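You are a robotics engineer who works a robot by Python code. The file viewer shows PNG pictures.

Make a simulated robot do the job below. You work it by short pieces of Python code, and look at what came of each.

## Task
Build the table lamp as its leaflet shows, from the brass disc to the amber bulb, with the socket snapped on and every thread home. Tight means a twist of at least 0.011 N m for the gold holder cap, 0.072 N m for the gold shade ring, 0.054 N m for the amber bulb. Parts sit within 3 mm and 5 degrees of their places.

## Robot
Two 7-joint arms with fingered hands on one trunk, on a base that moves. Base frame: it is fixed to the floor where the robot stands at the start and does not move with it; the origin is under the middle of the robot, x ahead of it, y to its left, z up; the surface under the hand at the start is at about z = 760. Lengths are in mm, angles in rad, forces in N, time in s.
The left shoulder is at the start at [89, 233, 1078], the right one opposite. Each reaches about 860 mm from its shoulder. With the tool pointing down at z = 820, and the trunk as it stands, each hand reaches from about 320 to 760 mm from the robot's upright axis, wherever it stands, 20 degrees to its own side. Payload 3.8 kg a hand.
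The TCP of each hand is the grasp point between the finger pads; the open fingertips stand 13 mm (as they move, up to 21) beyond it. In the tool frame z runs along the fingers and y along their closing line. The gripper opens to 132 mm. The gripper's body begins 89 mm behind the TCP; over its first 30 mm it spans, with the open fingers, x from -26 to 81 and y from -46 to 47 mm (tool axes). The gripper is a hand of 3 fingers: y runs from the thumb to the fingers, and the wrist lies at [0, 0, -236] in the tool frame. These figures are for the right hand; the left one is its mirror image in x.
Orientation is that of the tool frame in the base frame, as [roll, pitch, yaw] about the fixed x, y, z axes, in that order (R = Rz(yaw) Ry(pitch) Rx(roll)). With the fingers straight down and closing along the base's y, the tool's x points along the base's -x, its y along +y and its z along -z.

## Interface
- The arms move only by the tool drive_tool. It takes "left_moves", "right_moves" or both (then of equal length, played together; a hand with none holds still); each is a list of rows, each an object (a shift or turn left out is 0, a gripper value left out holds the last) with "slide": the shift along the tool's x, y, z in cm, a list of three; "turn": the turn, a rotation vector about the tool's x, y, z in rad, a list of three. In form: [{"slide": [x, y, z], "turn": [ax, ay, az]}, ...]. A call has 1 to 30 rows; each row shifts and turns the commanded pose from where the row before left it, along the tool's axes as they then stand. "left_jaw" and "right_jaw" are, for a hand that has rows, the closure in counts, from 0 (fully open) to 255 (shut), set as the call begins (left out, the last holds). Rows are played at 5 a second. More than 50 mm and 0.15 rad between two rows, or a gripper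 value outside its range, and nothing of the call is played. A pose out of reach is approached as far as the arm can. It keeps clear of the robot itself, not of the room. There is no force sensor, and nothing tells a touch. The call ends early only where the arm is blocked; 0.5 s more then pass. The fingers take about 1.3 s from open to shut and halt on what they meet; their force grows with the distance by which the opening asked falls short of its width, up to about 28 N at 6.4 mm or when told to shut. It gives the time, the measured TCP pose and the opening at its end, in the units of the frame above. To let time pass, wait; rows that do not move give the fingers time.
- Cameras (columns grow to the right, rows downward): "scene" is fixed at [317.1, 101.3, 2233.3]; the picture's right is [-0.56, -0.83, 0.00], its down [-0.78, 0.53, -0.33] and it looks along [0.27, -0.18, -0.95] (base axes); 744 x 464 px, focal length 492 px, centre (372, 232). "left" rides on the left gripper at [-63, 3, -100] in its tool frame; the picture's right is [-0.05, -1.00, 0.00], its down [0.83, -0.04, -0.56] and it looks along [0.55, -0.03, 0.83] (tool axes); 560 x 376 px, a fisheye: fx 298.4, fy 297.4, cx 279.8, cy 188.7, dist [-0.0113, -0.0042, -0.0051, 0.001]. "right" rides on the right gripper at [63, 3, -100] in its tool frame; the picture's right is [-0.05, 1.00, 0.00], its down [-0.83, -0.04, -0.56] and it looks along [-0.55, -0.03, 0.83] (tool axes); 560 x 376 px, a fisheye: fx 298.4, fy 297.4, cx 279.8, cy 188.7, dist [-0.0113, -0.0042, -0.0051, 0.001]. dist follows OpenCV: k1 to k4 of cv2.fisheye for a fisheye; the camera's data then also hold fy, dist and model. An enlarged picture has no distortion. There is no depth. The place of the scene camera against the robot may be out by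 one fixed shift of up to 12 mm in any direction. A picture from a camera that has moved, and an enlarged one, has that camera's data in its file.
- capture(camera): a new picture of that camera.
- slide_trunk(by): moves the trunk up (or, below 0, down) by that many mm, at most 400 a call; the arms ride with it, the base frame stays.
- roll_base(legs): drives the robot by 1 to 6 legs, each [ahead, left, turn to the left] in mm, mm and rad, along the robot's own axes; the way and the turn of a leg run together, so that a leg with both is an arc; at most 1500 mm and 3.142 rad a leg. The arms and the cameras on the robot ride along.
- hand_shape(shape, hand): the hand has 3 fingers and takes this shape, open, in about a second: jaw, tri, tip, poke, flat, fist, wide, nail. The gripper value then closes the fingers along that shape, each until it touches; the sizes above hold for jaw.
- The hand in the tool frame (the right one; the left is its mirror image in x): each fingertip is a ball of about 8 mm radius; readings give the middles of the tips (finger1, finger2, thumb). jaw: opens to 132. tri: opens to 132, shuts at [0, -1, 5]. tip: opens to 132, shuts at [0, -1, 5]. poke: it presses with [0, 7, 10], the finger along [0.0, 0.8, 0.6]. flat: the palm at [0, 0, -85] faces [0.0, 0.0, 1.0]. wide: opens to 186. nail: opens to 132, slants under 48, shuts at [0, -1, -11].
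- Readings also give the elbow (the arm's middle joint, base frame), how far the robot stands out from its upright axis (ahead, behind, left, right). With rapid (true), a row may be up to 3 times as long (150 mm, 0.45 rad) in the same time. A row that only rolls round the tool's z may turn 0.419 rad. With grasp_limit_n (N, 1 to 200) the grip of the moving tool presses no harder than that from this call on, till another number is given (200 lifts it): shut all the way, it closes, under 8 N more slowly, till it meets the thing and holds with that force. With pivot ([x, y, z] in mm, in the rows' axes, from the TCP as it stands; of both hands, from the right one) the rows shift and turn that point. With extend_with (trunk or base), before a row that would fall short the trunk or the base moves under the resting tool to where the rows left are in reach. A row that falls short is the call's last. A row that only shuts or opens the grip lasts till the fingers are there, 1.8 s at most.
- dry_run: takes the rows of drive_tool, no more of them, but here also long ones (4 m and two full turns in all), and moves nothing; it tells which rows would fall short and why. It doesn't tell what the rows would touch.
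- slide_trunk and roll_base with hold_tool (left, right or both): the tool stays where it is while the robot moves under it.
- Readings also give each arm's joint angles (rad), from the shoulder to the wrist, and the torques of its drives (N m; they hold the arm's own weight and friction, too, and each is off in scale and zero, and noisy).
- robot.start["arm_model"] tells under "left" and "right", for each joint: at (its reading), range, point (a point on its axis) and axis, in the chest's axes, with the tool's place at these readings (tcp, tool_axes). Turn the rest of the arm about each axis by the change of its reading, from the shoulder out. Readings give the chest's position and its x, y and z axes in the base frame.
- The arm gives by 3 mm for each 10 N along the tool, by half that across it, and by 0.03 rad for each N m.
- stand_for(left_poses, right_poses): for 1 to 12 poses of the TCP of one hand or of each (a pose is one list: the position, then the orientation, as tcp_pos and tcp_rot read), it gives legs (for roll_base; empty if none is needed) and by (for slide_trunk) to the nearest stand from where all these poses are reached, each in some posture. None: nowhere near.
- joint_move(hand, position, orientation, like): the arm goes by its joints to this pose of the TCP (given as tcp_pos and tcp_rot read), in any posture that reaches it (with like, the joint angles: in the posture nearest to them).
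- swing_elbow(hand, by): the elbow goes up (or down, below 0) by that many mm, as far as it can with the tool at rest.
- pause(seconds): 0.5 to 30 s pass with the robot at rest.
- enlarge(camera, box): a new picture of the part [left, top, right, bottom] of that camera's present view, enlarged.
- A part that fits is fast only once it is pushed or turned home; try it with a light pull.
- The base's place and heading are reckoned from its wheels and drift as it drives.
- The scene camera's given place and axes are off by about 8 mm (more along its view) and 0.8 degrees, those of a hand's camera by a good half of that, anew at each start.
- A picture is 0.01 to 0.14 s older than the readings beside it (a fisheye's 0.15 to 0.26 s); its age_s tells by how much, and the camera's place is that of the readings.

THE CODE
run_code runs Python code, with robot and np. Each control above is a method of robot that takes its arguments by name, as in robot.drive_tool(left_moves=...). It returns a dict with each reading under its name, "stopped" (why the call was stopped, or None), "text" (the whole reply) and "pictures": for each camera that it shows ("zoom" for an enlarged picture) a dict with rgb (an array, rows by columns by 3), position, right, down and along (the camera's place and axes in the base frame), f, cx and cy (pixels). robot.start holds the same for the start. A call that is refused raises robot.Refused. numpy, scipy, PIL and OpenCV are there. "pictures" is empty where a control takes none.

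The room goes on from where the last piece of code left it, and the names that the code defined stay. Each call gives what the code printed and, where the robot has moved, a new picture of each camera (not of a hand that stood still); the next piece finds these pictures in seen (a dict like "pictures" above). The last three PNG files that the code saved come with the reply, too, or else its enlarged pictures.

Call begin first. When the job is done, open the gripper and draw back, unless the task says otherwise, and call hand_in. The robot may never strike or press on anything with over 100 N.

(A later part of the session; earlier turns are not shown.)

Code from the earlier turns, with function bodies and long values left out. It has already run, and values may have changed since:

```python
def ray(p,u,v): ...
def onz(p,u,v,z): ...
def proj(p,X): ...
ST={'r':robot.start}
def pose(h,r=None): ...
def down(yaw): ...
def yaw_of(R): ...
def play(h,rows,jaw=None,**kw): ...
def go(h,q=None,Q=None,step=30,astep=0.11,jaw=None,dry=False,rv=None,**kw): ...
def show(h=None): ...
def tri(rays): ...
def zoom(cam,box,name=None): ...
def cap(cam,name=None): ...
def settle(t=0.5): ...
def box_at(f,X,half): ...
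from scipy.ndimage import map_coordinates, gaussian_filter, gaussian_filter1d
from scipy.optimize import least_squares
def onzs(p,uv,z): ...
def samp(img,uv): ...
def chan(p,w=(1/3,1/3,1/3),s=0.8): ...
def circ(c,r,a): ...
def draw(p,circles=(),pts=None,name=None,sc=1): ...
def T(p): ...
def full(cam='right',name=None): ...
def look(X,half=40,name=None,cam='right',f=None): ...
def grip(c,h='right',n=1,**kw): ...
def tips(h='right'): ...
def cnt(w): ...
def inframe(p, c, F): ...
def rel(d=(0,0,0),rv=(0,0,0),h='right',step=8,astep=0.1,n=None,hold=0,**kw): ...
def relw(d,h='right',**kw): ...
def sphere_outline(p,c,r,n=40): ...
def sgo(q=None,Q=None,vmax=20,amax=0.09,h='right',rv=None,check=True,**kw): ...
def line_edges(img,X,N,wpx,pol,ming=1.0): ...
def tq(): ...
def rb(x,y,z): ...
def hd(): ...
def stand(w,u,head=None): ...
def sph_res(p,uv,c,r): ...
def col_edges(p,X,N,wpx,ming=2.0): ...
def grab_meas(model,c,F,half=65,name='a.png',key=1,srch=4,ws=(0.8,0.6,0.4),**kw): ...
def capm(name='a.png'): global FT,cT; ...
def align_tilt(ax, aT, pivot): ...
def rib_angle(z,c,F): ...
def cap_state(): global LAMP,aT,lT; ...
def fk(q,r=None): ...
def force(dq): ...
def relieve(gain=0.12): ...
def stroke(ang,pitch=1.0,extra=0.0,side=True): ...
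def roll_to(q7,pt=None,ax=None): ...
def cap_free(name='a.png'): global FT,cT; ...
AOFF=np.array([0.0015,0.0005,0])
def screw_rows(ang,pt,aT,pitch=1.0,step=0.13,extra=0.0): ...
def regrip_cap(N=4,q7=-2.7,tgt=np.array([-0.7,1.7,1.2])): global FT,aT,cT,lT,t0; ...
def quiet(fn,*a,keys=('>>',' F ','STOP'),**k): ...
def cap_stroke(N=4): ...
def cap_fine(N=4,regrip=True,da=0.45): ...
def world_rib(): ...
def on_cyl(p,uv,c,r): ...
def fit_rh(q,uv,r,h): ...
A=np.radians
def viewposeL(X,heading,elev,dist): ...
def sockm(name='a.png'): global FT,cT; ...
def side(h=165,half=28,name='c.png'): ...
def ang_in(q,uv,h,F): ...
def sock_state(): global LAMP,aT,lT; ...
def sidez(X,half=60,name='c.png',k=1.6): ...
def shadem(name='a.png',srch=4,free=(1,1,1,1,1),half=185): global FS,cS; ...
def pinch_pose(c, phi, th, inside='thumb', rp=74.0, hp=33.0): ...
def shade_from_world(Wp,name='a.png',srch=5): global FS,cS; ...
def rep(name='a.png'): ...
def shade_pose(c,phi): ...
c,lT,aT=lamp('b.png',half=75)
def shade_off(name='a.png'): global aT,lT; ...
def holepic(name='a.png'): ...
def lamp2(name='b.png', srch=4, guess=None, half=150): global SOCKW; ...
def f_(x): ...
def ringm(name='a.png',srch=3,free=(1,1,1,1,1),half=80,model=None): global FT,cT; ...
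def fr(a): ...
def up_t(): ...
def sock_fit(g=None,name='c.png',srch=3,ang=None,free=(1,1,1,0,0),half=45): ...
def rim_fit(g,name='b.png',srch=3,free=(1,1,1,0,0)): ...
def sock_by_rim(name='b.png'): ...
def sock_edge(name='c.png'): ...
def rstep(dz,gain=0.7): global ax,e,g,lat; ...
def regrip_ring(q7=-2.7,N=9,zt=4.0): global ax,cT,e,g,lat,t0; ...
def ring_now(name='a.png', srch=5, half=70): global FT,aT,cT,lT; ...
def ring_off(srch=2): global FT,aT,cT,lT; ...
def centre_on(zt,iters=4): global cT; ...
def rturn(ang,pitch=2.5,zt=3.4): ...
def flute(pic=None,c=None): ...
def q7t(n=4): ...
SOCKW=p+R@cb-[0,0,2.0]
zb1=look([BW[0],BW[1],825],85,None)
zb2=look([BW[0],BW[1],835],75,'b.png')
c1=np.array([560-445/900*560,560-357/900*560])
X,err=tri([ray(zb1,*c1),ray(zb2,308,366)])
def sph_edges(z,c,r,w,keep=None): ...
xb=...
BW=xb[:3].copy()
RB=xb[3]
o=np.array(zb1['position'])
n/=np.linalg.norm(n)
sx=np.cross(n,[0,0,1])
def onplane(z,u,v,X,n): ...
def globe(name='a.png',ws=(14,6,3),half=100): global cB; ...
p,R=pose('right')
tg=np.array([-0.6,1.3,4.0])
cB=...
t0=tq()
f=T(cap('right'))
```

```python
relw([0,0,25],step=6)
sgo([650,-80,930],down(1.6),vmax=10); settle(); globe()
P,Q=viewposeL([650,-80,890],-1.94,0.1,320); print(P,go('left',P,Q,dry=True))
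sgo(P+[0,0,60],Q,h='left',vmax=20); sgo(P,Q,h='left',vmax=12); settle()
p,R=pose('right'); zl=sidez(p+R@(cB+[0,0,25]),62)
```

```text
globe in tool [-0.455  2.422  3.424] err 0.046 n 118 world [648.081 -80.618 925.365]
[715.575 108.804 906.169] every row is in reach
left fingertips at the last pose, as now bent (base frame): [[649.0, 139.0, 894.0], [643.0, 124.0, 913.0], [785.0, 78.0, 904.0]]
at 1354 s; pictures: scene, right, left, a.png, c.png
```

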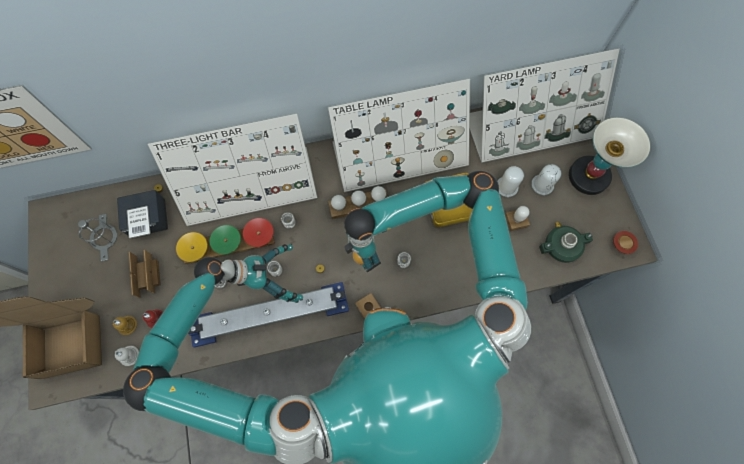

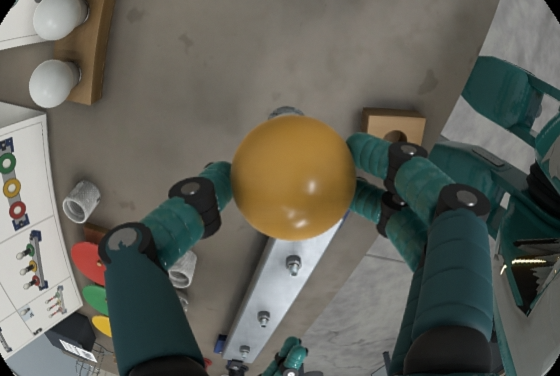

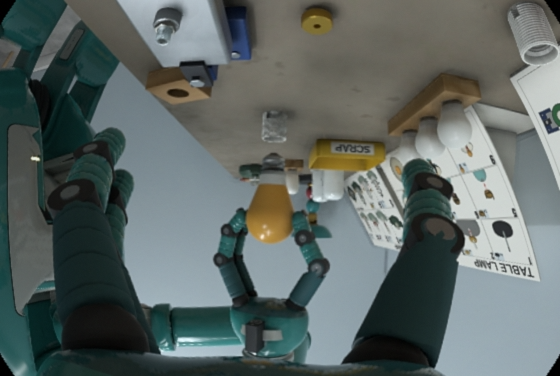

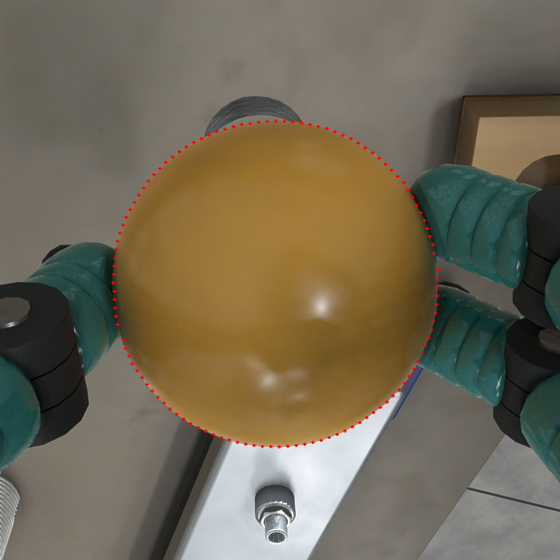

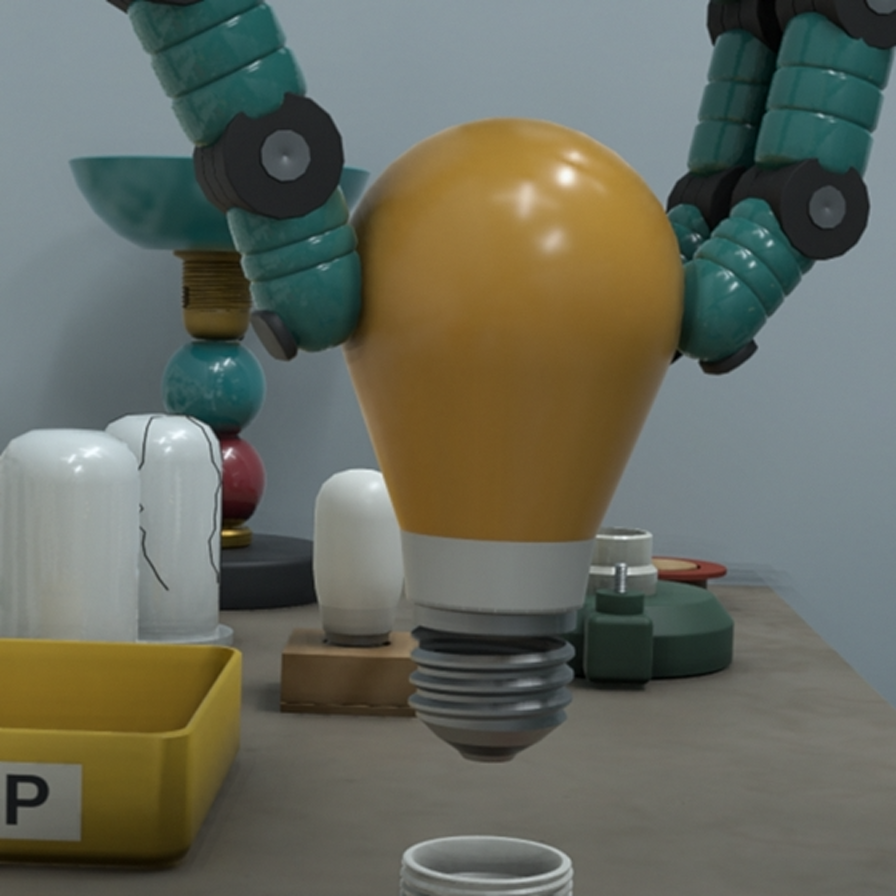

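```python
def lean(name=None):
    p,R=pose('right'); Xg=p+R@cB
    f=cap('left'); z=zoom('left',box_at(f,Xg-[0,0,25],62)); img=chan(z,(1,0,-1),0.6)
    # globe from its upper arc and the cone from its sides
    ys,xs=np.nonzero(img>60); o=np.array(z['position'])
    m=ys>ys.max()-3; ytop=ys.max(); L=np.linalg.norm(Xg-o); rp=RB/L*z['f']
    u0=xs[ys>ytop-20].mean(); o,d=ray(z,u0,ytop-rp); c=o+d*L
    for w in (10,4,2.5):
        uv=sph_edges(z,c,RB,w,lambda N:N[:,1]>0.0)
        s=least_squares(lambda x: sph_res(z,uv,x,RB),c,loss='cauchy',f_scale=0.1); c=s.x
    c=o+(c-o)/np.linalg.norm(c-o)*L
    n=(c-o)*[1,1,0]; n/=np.linalg.norm(n); sx=np.cross(n,[0,0,1])
    mids=[]; pts=[]
    for h in np.arange(-38,-21,1.0):
        r_=15.2+(h+39.5)*0.36; e_=[]
        for sg in (-1,1):
            t=r_+np.linspace(-4,4,81); V=samp(img,proj(z,c+np.array([0,0,h])+sg*t[:,None]*sx)); D=-gaussian_filter1d(V,2,order=1); k=np.argmax(D); e_.append(sg*t[k])
            pts.append(proj(z,c+np.array([0,0,h])+sg*t[k]*sx)[0])
        mids.append((h,np.mean(e_)))
    mids=np.array(mids); sl=np.median(mids[:,1]/mids[:,0])
    if name: draw(z,pts=np.vstack([uv,pts]),name=name)
    print('lean %.4f'%sl,'err',np.median(abs(s.fun))); return sl,R.T@sx,z,c,n,sx
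Ls=[lean('a.png')]
_,_,z,c,n,sx=Ls[0]
for (u,v) in [(488,762),(415,712),(566,720),(411,655),(574,660),(406,600),(585,608),(402,532),(596,540),(466,756),(515,758)]:
    P=onplane(zl,560-u/1.6,560-v/1.6,c,n); print((u,v),round((P-c)@sx,1),round(P[2]-c[2],1))
for k in range(3):
    play('right',screw_rows(-1.45,cB,up_t(),0,step=0.12)); settle(); globe(None); Ls.append(lean('b.png' if k<1 else 'c.png'))
# up-axis a=(ax,ay,-1) in the tool: lean = a.sx + bias
M=np.array([[l[1][0],l[1][1],1] for l in Ls]); y=np.array([l[0]+l[1][2] for l in Ls]); sol=np.linalg.lstsq(M,y,rcond=None)[0]; print(sol,M@sol-y)
```

```text
lean 0.0065 err 0.03247027034436201
(488, 762) -0.2 -71.9
(415, 712) -11.8 -64.6
(566, 720) 11.6 -64.8
(411, 655) -12.7 -55.7
(574, 660) 12.4 -55.4
(406, 600) -13.8 -47.2
(585, 608) 13.7 -47.2
(402, 532) -14.8 -36.7
(596, 540) 14.9 -36.6
(466, 756) -3.6 -71.1
(515, 758) 4.0 -71.1
   globe in tool [-0.394  2.139  3.311] err 0.056 n 115 world [647.39  -82.195 926.494]
lean -0.0683 err 0.1197625488197076
   globe in tool [-0.421  2.114  3.384] err 0.058 n 119 world [649.566 -80.772 927.913]
lean -0.0125 err 0.03217926940748583
   globe in tool [-0.48   2.114  3.537] err 0.068 n 118 world [649.692 -80.881 926.068]
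lean 0.0250 err 0.04523141810001974
[ 0.036  0.019 -0.012] [-0.012  0.015 -0.014  0.012]
at 1365 s; pictures: scene, right, a.png, b.png, c.png
```

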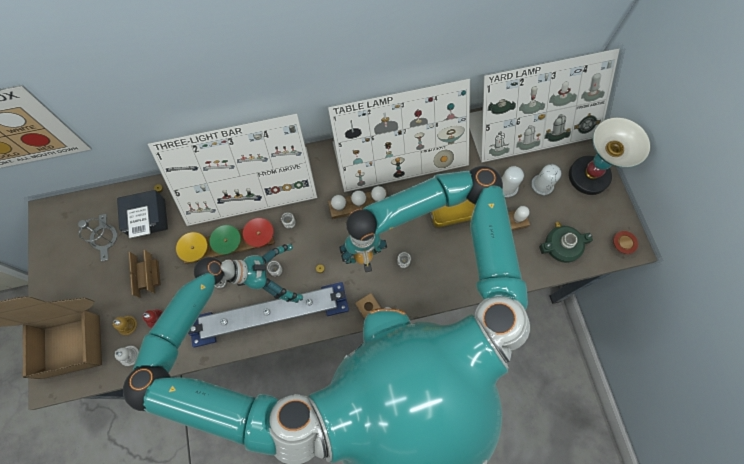

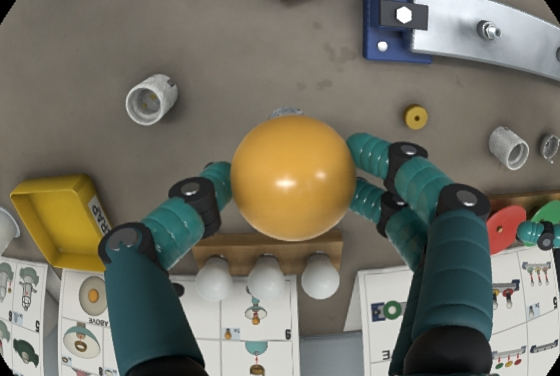

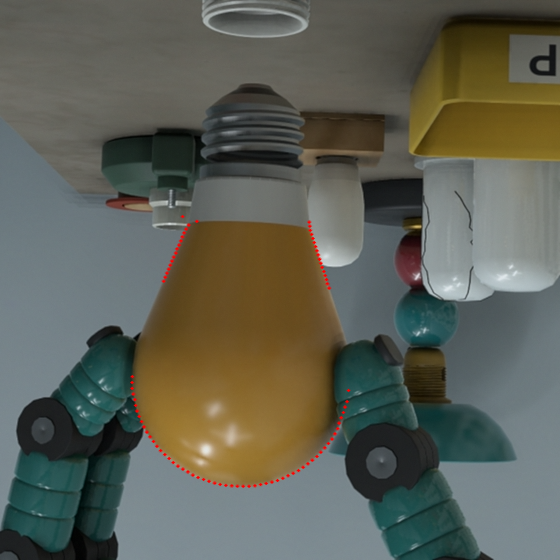

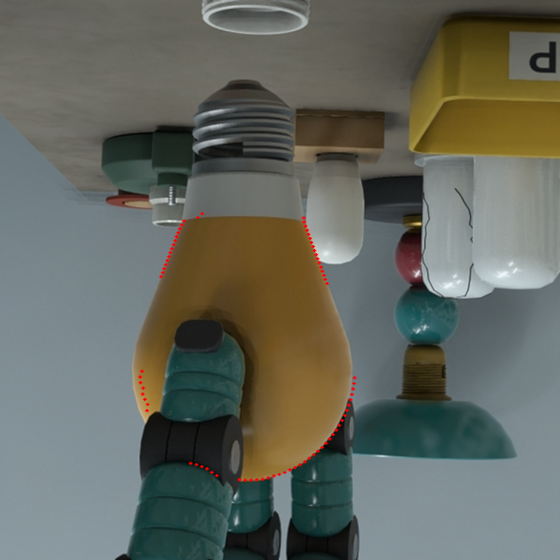

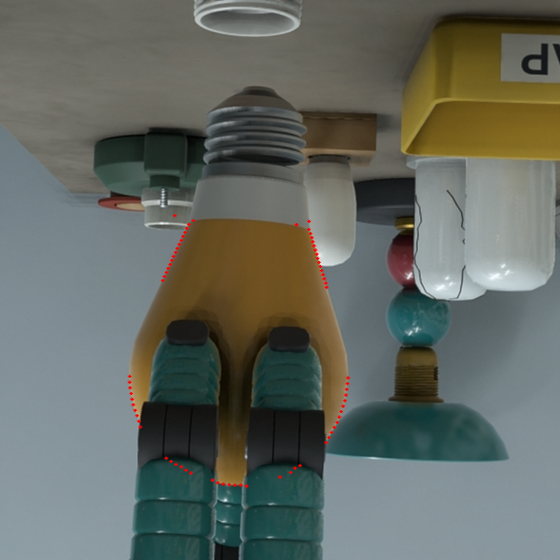

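```python
def lean2(l):
    _,sT,z,c,n,sx=l; img=chan(z,(1,0,-1),0.6); mids=[]
    for h in np.r_[np.arange(-35,-21,1.0),np.arange(-5,5,1.0)]:
        r_=15.2+(h+39.5)*0.36 if h<-15 else 27.2; e_=[]
        for sg in (-1,1):
            t=r_+np.linspace(-4,4,161); V=samp(img,proj(z,c+np.array([0,0,h])+sg*t[:,None]*sx)); D=-gaussian_filter1d(V,4,order=1); e_.append(sg*t[np.argmax(D)])
        mids.append((h,np.mean(e_)))
    m=np.array(mids); a,b=m[m[:,0]<-15],m[m[:,0]>-15]
    return (np.median(b[:,1])-np.median(a[:,1]))/(b[:,0].mean()-a[:,0].mean())
ln=[Ls[0][0],lean2(Ls[1]),Ls[2][0],lean2(Ls[3])]; print(ln)
y=np.array([v+l[1][2] for v,l in zip(ln,Ls)]); sol=np.linalg.lstsq(M,y,rcond=None)[0]; print(sol,M@sol-y)
aB=np.array([sol[0],sol[1],-1.])+AOFF; aB/=np.linalg.norm(aB); print(aB)
f=T(cap('right')); z=zoom('right',box_at(f,cB-aB*62,36)); q=T(z); ZB0=z
draw(inframe(q,cB,fr(aB)),[([0,0,-64.5],12.6),([0,0,-47.2],13.75)],name='a.png');
```

```text
[np.float64(0.006521739130434798), np.float64(-0.028571428571428532), np.float64(-0.012499999999999987), np.float64(0.024107142857142914)]
[ 0.017  0.013 -0.003] [-0.002  0.003 -0.003  0.002]
[ 0.019  0.013 -1.   ]
at 1365 s; pictures: a.png
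```

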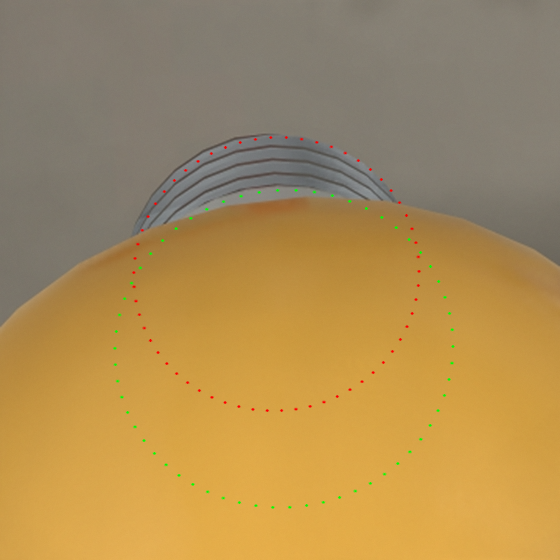

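```python
relw([0,0,80],h='left',step=15); sgo(rb(270,400,1120),down(hd()),h='left'); 
p,R=pose('right'); print(yaw_of(R),ST['r']['right_joint angles'])
sgo(rb(430,-240,1000),R,vmax=12); settle(); globe()
stand(256,-108); settle(); globe()
p,R=pose('right'); sgo([p[0],p[1]-30,1105],R,vmax=12); settle(); show()
print(go('right',[525,-855,1105],down(3.6),dry=True))
```

```text
-0.33759620955410785 [1.573, 0.817, -1.237, 2.04, -1.62, 1.564, -2.946]
Traceback (most recent call last):
  File "code176", line 3, in <module>
    sgo(rb(430,-240,1000),R,vmax=12); settle(); globe()
    ~~~^^^^^^^^^^^^^^^^^^^^^^^^^^^^^
  File "code35", line 12, in sgo
    if not t.startswith('every'): raise RuntimeError(t)
                                  ^^^^^^^^^^^^^^^^^^^^^
RuntimeError: right hand would fall short: row 5, 6, 7, 8, 9, 10, 11, 12, 13, 14, 15, 16, 17, 18, 19, 20, 21, 22, 24, 25 (row 5: joint 7 at its end (1 is at the shoulder); short by 7.0 mm and 0.0 rad; another posture of the arm reaches the last pose; with extend_with the robot looks for a place from which the rows are in reach)
right fingertips at the last pose, as now bent (base frame): [[679.0, -230.0, 996.0], [701.0, -238.0, 996.0], [670.0, -293.0, 997.0]]
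at 1371 s; pictures: scene, left
```

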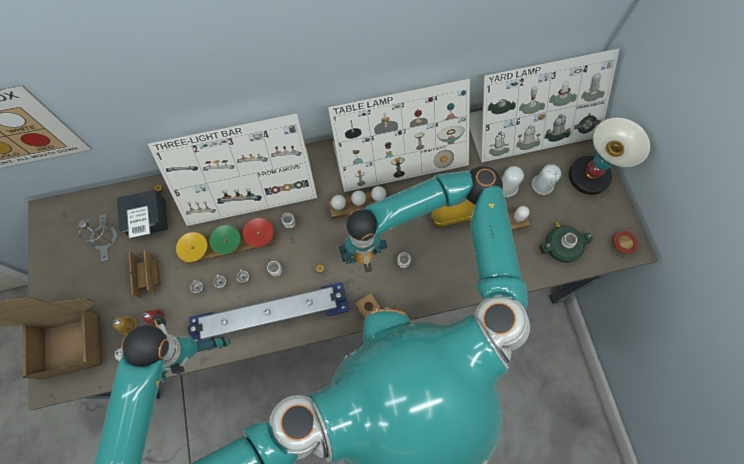

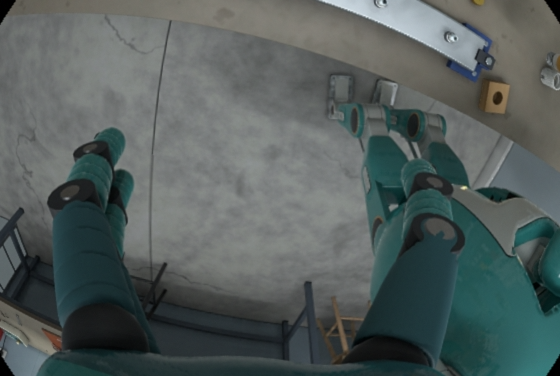

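```python
play('right',screw_rows(2.2,cB,up_t(),0,step=0.1)); settle()
p,R=pose('right'); print(yaw_of(R),ST['r']['right_joint angles'])
sgo(rb(430,-240,1000),R,vmax=12); settle(); globe()
stand(256,-108); settle(); globe()
p,R=pose('right'); sgo([p[0],p[1]-30,1105],R,vmax=12); settle(); show()
print(go('right',[525,-855,1105],down(3.6),dry=True))
```

```text
-2.532612413405035 [1.545, 0.801, -1.199, 2.026, -1.614, 1.602, -0.759]
   globe in tool [-0.388  1.871  3.188] err 0.059 n 115 world [ 677.111 -263.571  996.211]
base [202.0, -181.5, -0.111] [253.625 -96.822] [504.0, 280.0, 617.0, 545.0]
   globe in tool [-0.382  1.847  3.191] err 0.065 n 116 world [ 601.219 -473.844  994.509]
left p [ 516.5  177.9 1120.5] yaw -0.109 z [ 0.005 -0.003 -1.   ] w 131.8 elb [279.1, 348.7, 1296.1] q [1.648, 2.096, -1.031, 2.224, -1.028, 1.721, -0.963]
right p [ 600.8 -501.  1105.9] yaw -2.526 z [-0.01  -0.004 -1.   ] w 45.3 elb [385.8, -685.1, 1255.3] q [1.676, 1.349, -0.993, 1.829, -1.276, 1.847, -1.374]
base [201.8, -181.8, -0.111] chest [200.7, -182.8, 1168.8] [0.9731, -0.1099, -0.2023] out [508.0, 280.0, 616.0, 549.0] trunk [-465.0, 16.0] t 1390.1
every row is in reach
right fingertips at the last pose, as now bent (base frame): [[550.0, -878.0, 1101.0], [529.0, -889.0, 1101.0], [512.0, -828.0, 1102.0]]
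at 1390 s; pictures: scene, right, left, a.png
```

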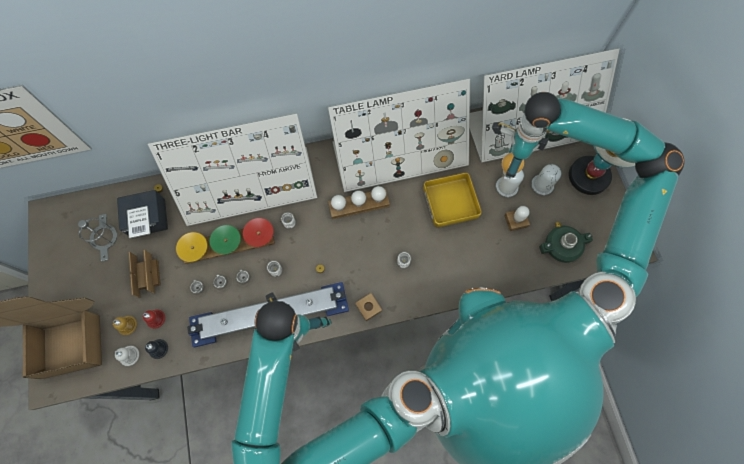

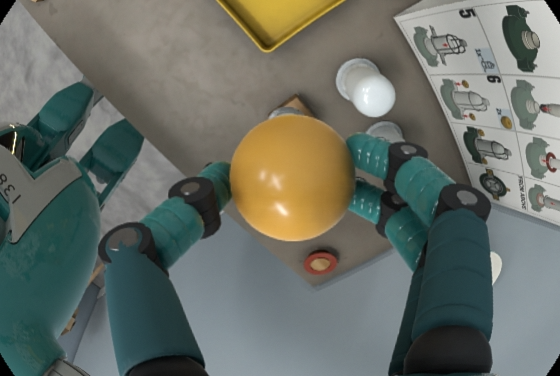

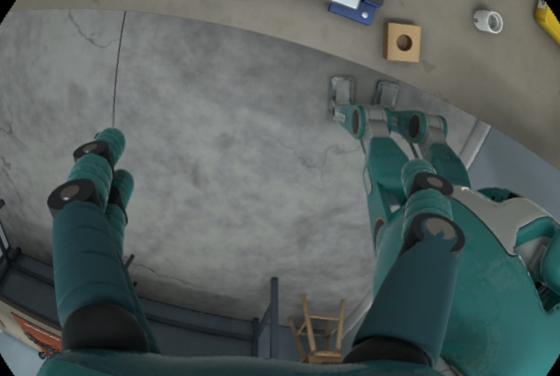

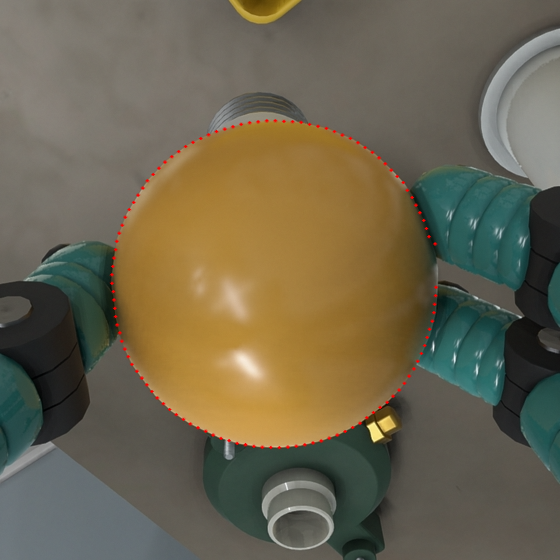

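```python
cB0=np.array([-0.48,2.114,3.537]); aB0=aB.copy()
aa=A(np.arange(-40,41,2.))
q0=inframe(T(ZB0),cB0,fr(aB0)); X0=proj(q0,circ([0,0,-64.5],12.9,aa)); t_=proj(q0,circ([0,0,-64.5],12.9,aa+0.01))-X0; t_/=np.linalg.norm(t_,axis=1,keepdims=True); N0=np.stack([t_[:,1],-t_[:,0]],1)
uv0=col_edges(q0,X0,N0,6,1.0); P0=onzs(q0,uv0,-64.5)
s=least_squares(lambda x: np.linalg.norm(P0[:,:2]-x,axis=1)-12.7,[0,0],loss='cauchy',f_scale=0.1); BOFF=s.x; print(BOFF,np.median(abs(s.fun)),len(uv0))
draw(q0,pts=uv0,name='c.png')
def base_tilt(name='b.png',ws=(1.6,0.8)):
    global aB
    f=T(cap('right')); z=zoom('right',box_at(f,cB-aB*62,36)); q=T(z); c=BOFF.copy()
    qq=inframe(q,cB,fr(aB))
    for w in ws:
        X=proj(qq,circ([c[0],c[1],-64.5],12.7,aa)); t_=proj(qq,circ([c[0],c[1],-64.5],12.7,aa+0.01))-X; t_/=np.linalg.norm(t_,axis=1,keepdims=True); N=np.stack([t_[:,1],-t_[:,0]],1)
        uv=col_edges(qq,X,N,w*11,1.0); P=onzs(qq,uv,-64.5)
        s=least_squares(lambda x: np.linalg.norm(P[:,:2]-x,axis=1)-12.7,c,loss='cauchy',f_scale=0.1); c=s.x
    d=fr(aB)@np.r_[c-BOFF,0]; aB=aB-d/64.5; aB/=np.linalg.norm(aB); draw(qq,pts=uv,name=name)
    print('   bulb axis',aB,'err %.3f n %d'%(np.median(abs(s.fun)),len(uv)))
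sgo([535,-850,1105],down(3.8),vmax=12); settle(); globe(None); base_tilt()
f=full(); z=look(SOCKW,150,'a.png',f=f); show()
```

```text
[0.136 0.318] 0.043224939321330424 41
   globe in tool [-0.299  1.934  3.212] err 0.049 n 113 world [ 534.844 -852.721 1101.491]
   bulb axis [ 0.033  0.025 -0.999] err 0.199 n 41
left p [ 516.5  177.9 1120.5] yaw -0.109 z [ 0.005 -0.003 -1.   ] w 131.8 elb [278.0, 352.6, 1296.8] q [1.632, 2.082, -1.047, 2.222, -1.04, 1.71, -0.963]
right p [ 533.9 -851.  1104.7] yaw -2.484 z [-0.001 -0.002 -1.   ] w 45.3 elb [273.0, -730.8, 1264.8] q [1.428, 1.716, -1.028, 1.112, -1.426, 1.822, -2.553]
base [201.8, -181.8, -0.111] chest [197.3, -181.8, 1172.6] [0.9766, -0.1103, -0.1848] out [477.0, 280.0, 617.0, 688.0] trunk [-465.0, 16.0] t 1400.5
at 1400 s; pictures: scene, right, c.png, b.png, a.png
```

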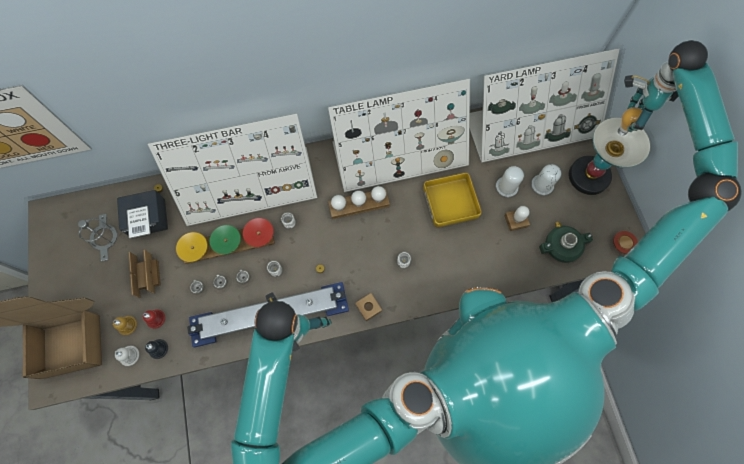

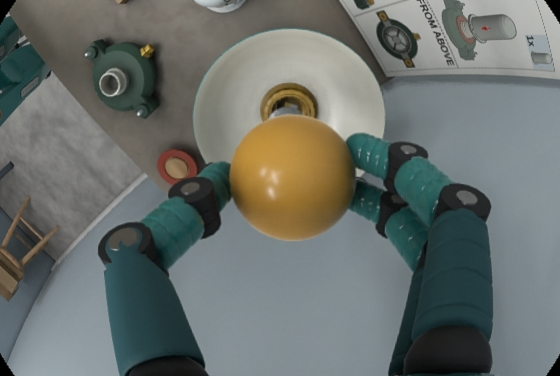

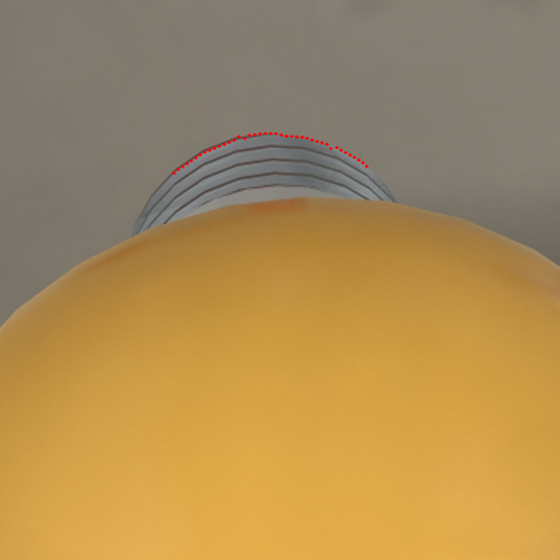

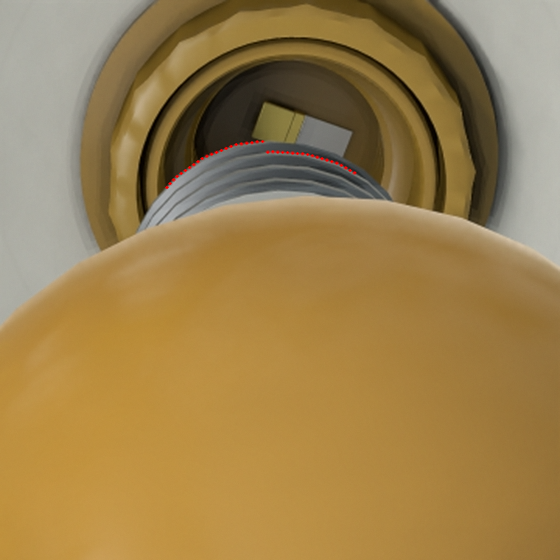

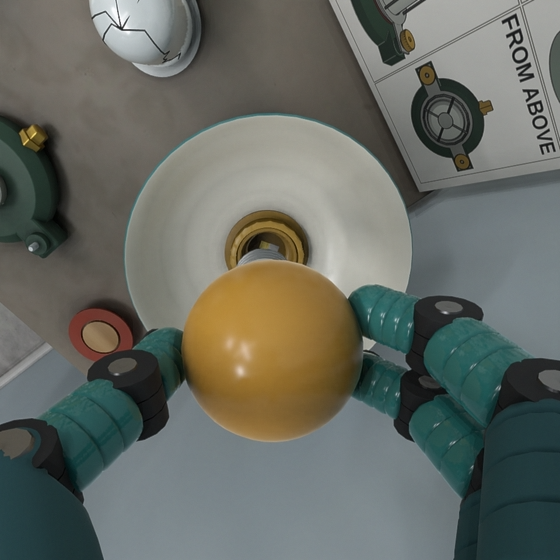

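```python
rel([-33,0,0],step=6); settle(); globe(None); aB=np.array([0.025,0.02,-1.]); aB/=np.linalg.norm(aB); base_tilt(); base_tilt()
p,R=pose('right'); g=R.T@(SOCKW+[0,0,2]-p)
cb,_=grab_meas([(19.36,0,1,None)],g,fr(up_t()),half=45,name='a.png',key=0,srch=16,free=(1,1,1,0,0))
SOCKW=p+R@cb-[0,0,2]; print(SOCKW); s2=sock_by_rim('c.png'); print(p+R@s2)
```

```text
globe in tool [-0.26   1.935  3.191] err 0.046 n 117 world [ 511.775 -873.598 1101.712]
   bulb axis [ 0.028  0.017 -0.999] err 0.035 n 41
   bulb axis [ 0.028  0.016 -0.999] err 0.032 n 41
in tool [ 10.005   2.469 146.763] axis [-0.     0.002 -1.   ] err 0.012 [90]
[ 520.137 -868.1    956.122]
in tool [  9.537   2.015 115.232] axis [-0.     0.002 -1.   ] err 0.046 [66]
[ 520.089 -868.496  956.144]
at 1402 s; pictures: scene, right, b.png, a.png, c.png
```

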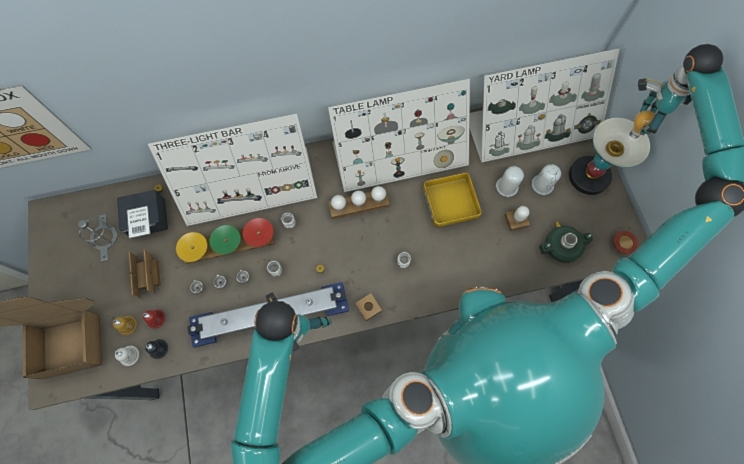

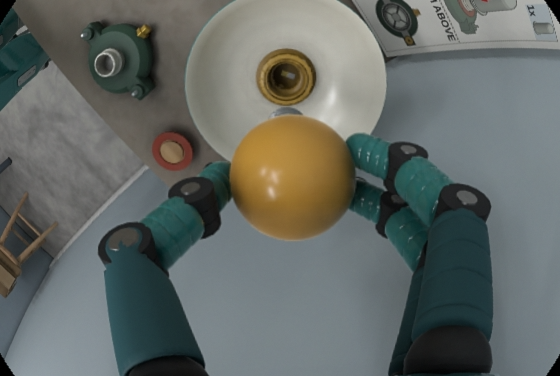

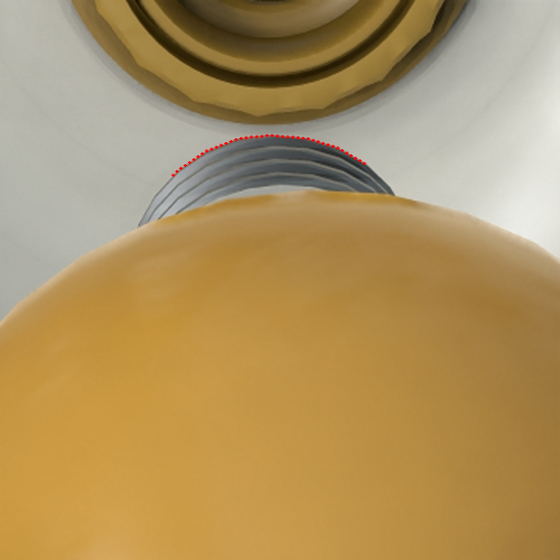

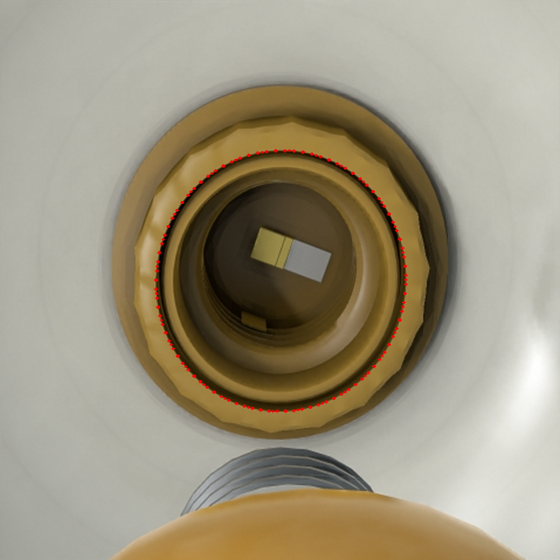

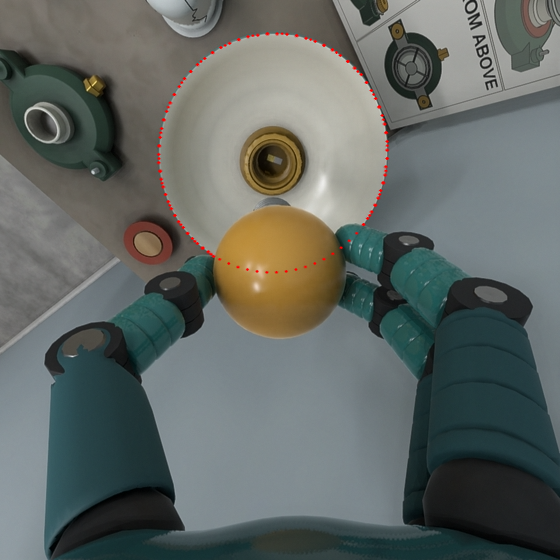

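```python
def bulb_off():
    global lT,aT,SOCKW
    quiet(lambda: globe(None,ws=(6,3))); aT=up_t(); lT=quiet(sock_by_rim); e=cB-aB*72; d=lT-e; lat=d-aT*(d@aT); p,R=pose('right')
    dg=lT-cB; print('   globe',cB,'tip lat',lat,'globe lat',dg-aT*(dg@aT),'globe over socket %.2f'%(-dg@aT),'sock',p+R@lT); return lat,-d@aT
lat,g=bulb_off(); align_tilt(aB,aT,cB-aB*72); lat,g=bulb_off(); print(np.cross(aB,aT))
rel(lat-aT*(g-30),step=5); settle(); lat,g=bulb_off()
q7=ST['r']['right_joint angles'][6]; print(q7)
rel(lat-aT*(g-8),step=4); settle(); lat,g=bulb_off()
for hh,ds in ((-1.35,450),(-1.5,480),(-1.7,500)):
    P,Q=viewposeL(SOCKW+[0,0,20],hh,0.62,ds); print(P,go('left',P,Q,dry=True)[:220])
```

```text
globe [-0.26   1.934  3.193] tip lat [11.981  2.151 -0.001] globe lat [ 9.92   1.123 -0.003] globe over socket 145.57 sock [ 520.093 -868.496  956.126]
   globe [-0.27   1.929  3.199] tip lat [11.898  2.665  0.358] globe lat [11.781  2.644  0.355] globe over socket 146.39 sock [ 519.589 -867.26   956.015]
[-0.     0.002  0.   ]
   globe [-0.253  2.213  3.077] tip lat [-0.245 -0.579 -0.016] globe lat [-0.363 -0.599 -0.019] globe over socket 100.93 sock [ 518.737 -868.398  955.22 ]
-2.592
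   globe [-0.258  2.208  3.16 ] tip lat [-0.72   1.053 -0.002] globe lat [-0.838  1.032 -0.006] globe over socket 80.38 sock [ 519.583 -868.368  956.392]
[ 450.378 -605.989 1164.971] every row is in reach
left fingertips at the last pose, as now bent (base frame): [[378.0, -612.0, 1155.0], [383.0, -634.0, 1164.0], [525.0, -590.0, 1161.0]]
[ 487.757 -574.233 1182.409] every row is in reach
left fingertips at the last pose, as now bent (base frame): [[415.0, -569.0, 1172.0], [417.0, -592.0, 1181.0], [565.0, -569.0, 1177.0]]
[ 548.319 -557.456 1194.035] left hand would fall short: row 25 (row 25: the arm is stretched; short by 17.0 mm and 0.035 rad; no clear posture reaches the last pose from here; it does with the base 0.0 mm ahead and -100.0 to the left; it does with
at 1409 s; pictures: scene, right, b.png
```

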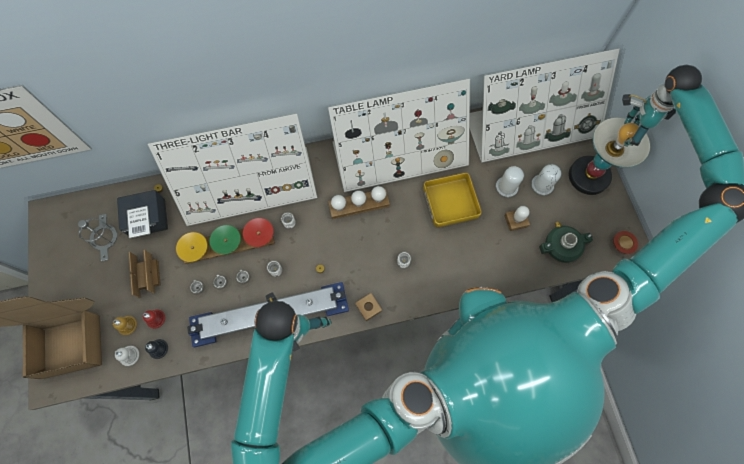

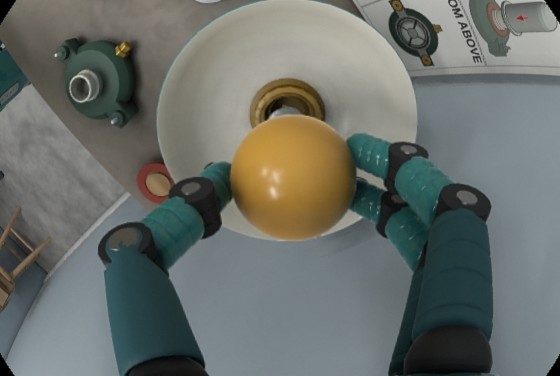

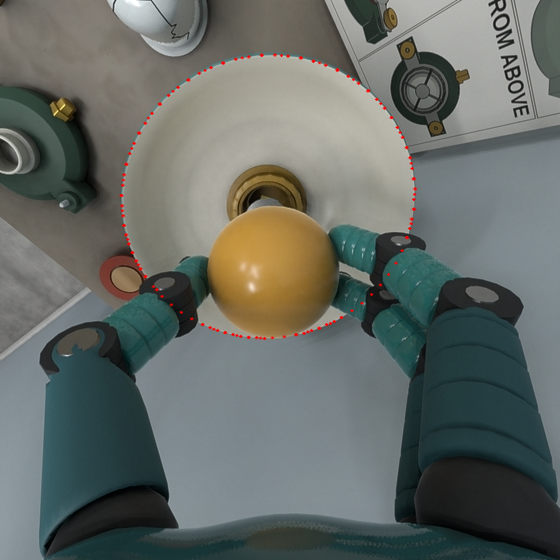

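```python
P,Q=viewposeL(SOCKW+[0,0,20],-1.5,0.64,500); sgo(P,Q,h='left',vmax=22); settle()
lat,g=bulb_off(); zl=sidez(SOCKW+[0,0,25],36); t0=tq()
```

```text
globe [-0.252  2.223  3.086] tip lat [-0.106  0.522  0.006] globe lat [-0.224  0.501  0.002] globe over socket 80.24 sock [ 518.457 -868.381  956.204]
at 1420 s; pictures: scene, left, b.png, c.png
```

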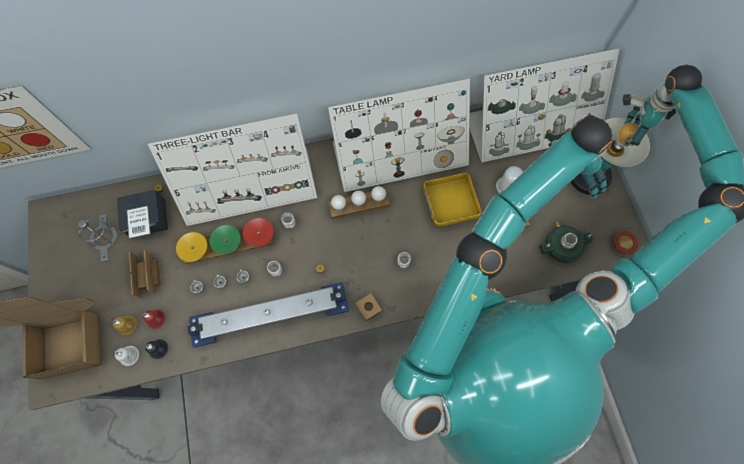

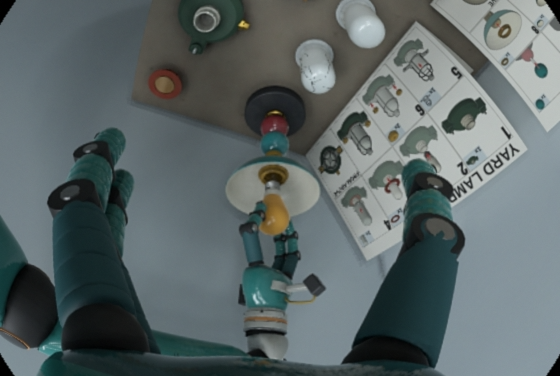

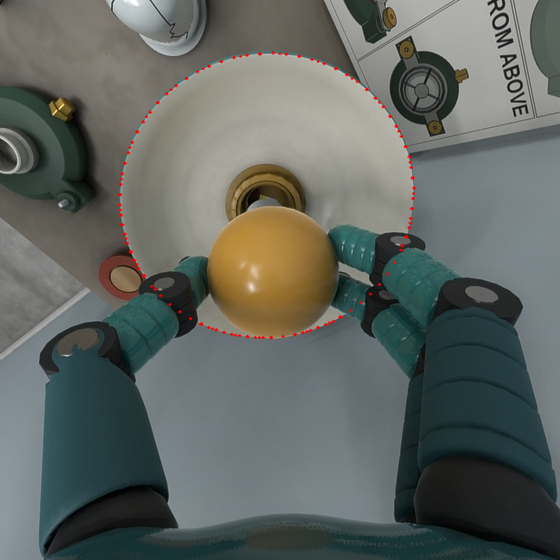

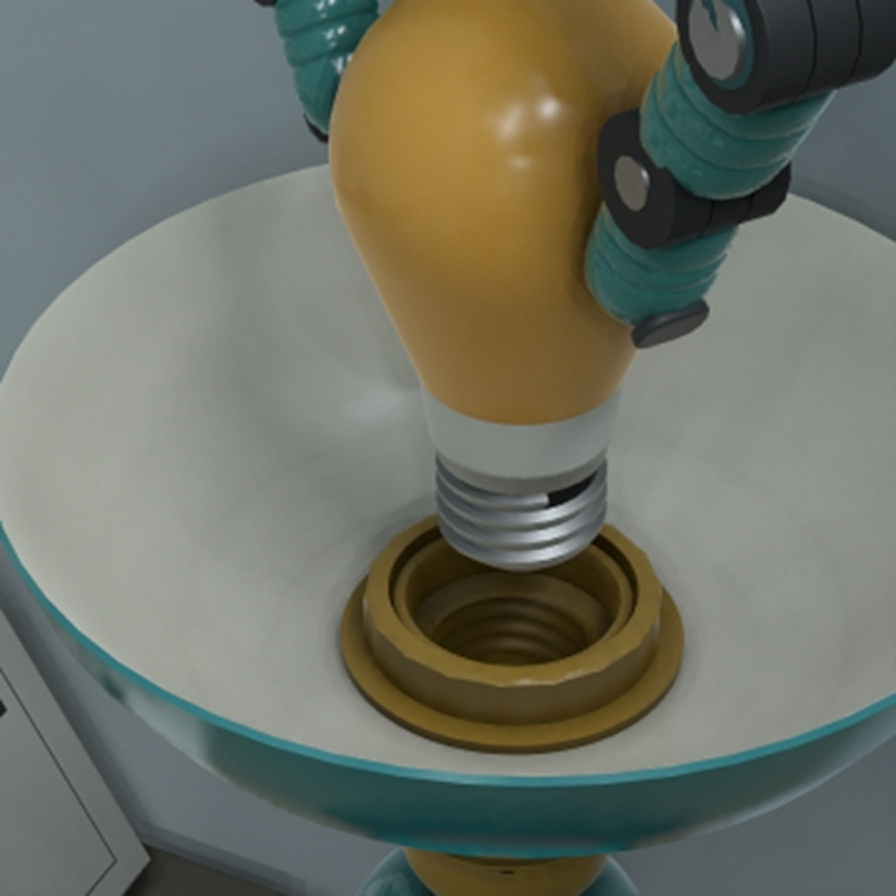

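```python
def bstep(dz,gain=0.7):
    global lat,g
    rel(lat*gain-aT*dz,step=2); settle(); lat,g=bulb_off(); F,tw=force(tq()-t0); print('      F',F,'twist %.2f'%tw); return F
bstep(10); bstep(7); t0=tq()
for k in range(9):
    F=bstep(2)
    if F[2]<-3.0: break
zl=sidez(SOCKW+[0,0,25],36)
```

```text
globe [-0.214  2.238  3.058] tip lat [0.293 1.241 0.028] globe lat [0.176 1.22  0.024] globe over socket 71.24 sock [ 519.765 -869.091  955.236]
      F [ 0.079 -0.043  1.033] twist -0.03
   globe [-0.213  2.227  3.031] tip lat [-0.798 -0.701 -0.032] globe lat [-0.916 -0.722 -0.036] globe over socket 63.24 sock [ 519.319 -867.905  955.663]
      F [-0.093 -0.098  1.142] twist -0.04
   globe [-0.217  2.228  3.027] tip lat [-0.156  0.658  0.006] globe lat [-0.274  0.638  0.003] globe over socket 62.60 sock [ 518.356 -868.293  955.806]
      F [ 0.21   0.163 -0.716] twist 0.00
   globe [-0.193  2.239  3.038] tip lat [0.723 0.262 0.023] globe lat [0.605 0.241 0.02 ] globe over socket 59.92 sock [ 518.44  -867.735  954.676]
      F [-0.007 -0.093 -0.162] twist -0.01
   globe [-0.207  2.113  2.953] tip lat [ 0.292 -0.081  0.006] globe lat [ 0.174 -0.101  0.003] globe over socket 57.59 sock [ 519.803 -869.435  955.188]
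      F [ 0.665 -0.703 -0.511] twist 0.01
   globe [-0.245  1.973  2.583] tip lat [ 0.185 -0.104  0.004] globe lat [ 0.211 -0.197  0.003] globe over socket 57.65 sock [ 519.848 -869.346  955.087]
      F [ 1.795 -1.28  -3.744] twist 0.01
at 1428 s; pictures: scene, right, b.png, c.png
```

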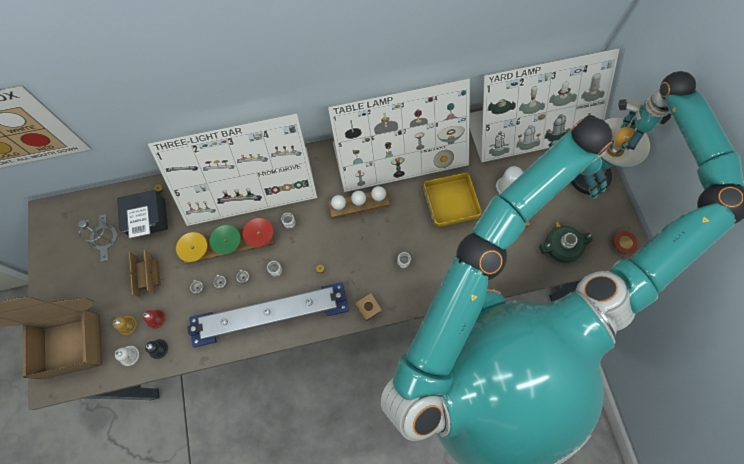

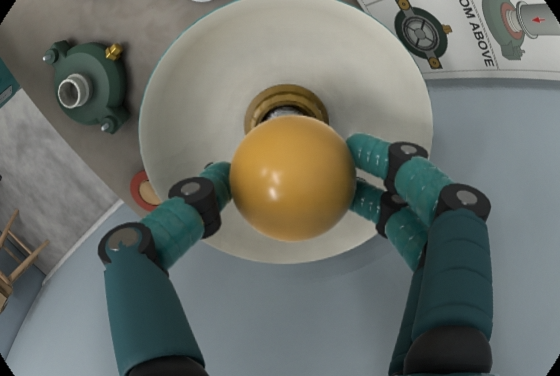

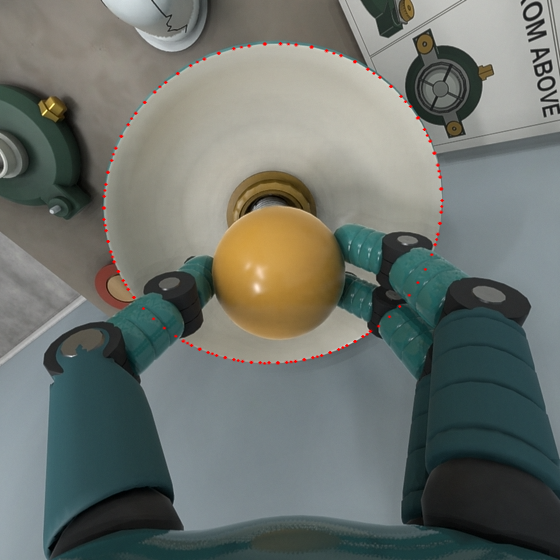

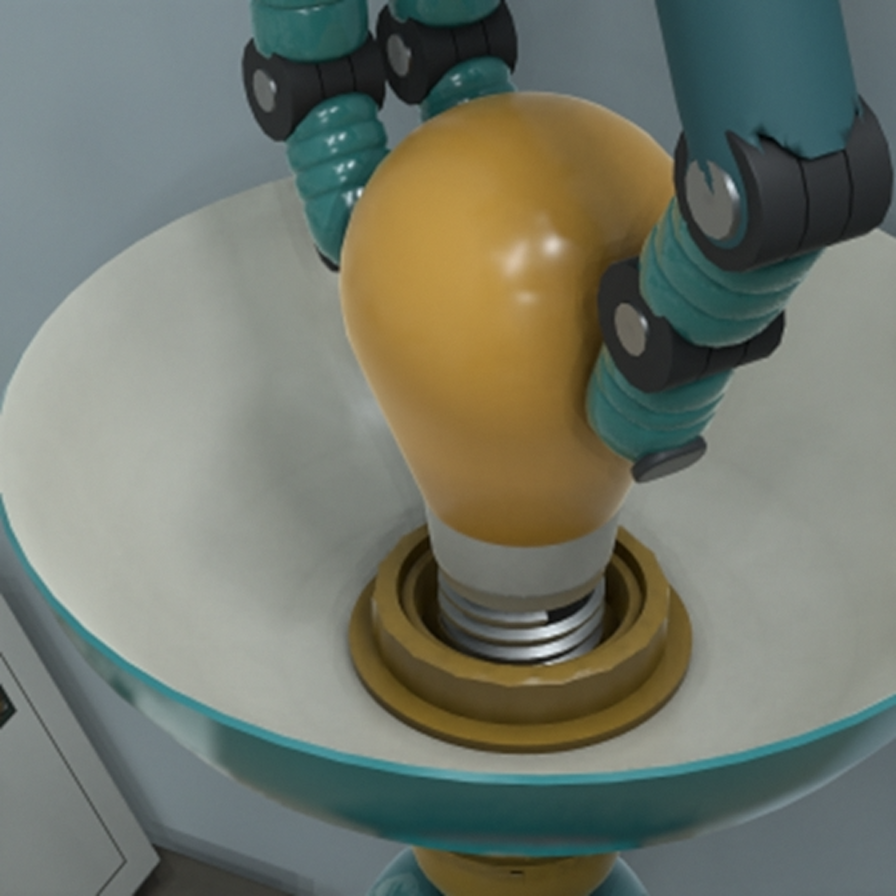

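```python
grip(255,n=1,grasp_limit_n=7)
def bturn(ang,pitch=3.6,fz=-2.0):
    global lat,g
    F,_=force(tq()-t0); ex=float(np.clip((F[2]-fz)*0.25,-0.6,0.6))
    stroke(ang,pitch,ex); lat,g=bulb_off(); F,tw=force(tq()-t0); print('      q7',ST['r']['right_joint angles'][6],'F',F,'twist %.2f'%tw,tips()[:,1]); return tw
for k in range(6):
    tw=bturn(0.88)
    if tw>0.08: break
zl=sidez(SOCKW+[0,0,25],36)
```

```text
globe [-0.034  2.542  2.397] tip lat [0.418 0.256 0.017] globe lat [0.66  0.236 0.025] globe over socket 57.28 sock [ 518.08  -868.353  956.364]
      q7 -1.679 F [-0.551  1.059 -0.301] twist -0.02 [ 31.6  31.3 -30.9]
   globe [0.126 2.668 1.838] tip lat [ 1.14  -0.266  0.022] globe lat [0.878 0.146 0.025] globe over socket 56.83 sock [ 518.429 -865.947  954.496]
      q7 -0.792 F [ 0.451  0.52  -0.062] twist -0.02 [ 31.6  31.3 -30.1]
   globe [0.147 2.713 1.709] tip lat [1.501 0.33  0.041] globe lat [1.095 0.742 0.041] globe over socket 56.34 sock [ 519.649 -867.002  954.109]
      q7 0.068 F [1.428 0.066 0.078] twist -0.02 [ 31.6  31.3 -30.1]
   globe [0.23  2.718 1.466] tip lat [0.829 0.092 0.021] globe lat [0.423 0.503 0.021] globe over socket 55.53 sock [ 520.137 -868.864  955.268]
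      q7 0.911 F [ 0.288 -0.824 -0.245] twist -0.02 [ 31.6  31.3 -29.9]
   globe [0.174 2.049 1.114] tip lat [ 1.331 -0.012  0.026] globe lat [0.71  0.687 0.032] globe over socket 54.10 sock [ 520.666 -869.276  956.443]
      q7 1.772 F [-0.131 -0.593 -0.309] twist -0.02 [ 31.1  29.9 -30.7]
   globe [0.18  1.703 0.967] tip lat [ 1.985 -1.209  0.005] globe lat [ 1.147 -0.726  0.002] globe over socket 56.22 sock [ 519.452 -870.06   954.149]
      q7 2.667 F [ 0.193 -0.279 -0.069] twist -0.04 [ 31.1  29.9 -30.7]
at 1442 s; pictures: scene, right, b.png, c.png
```

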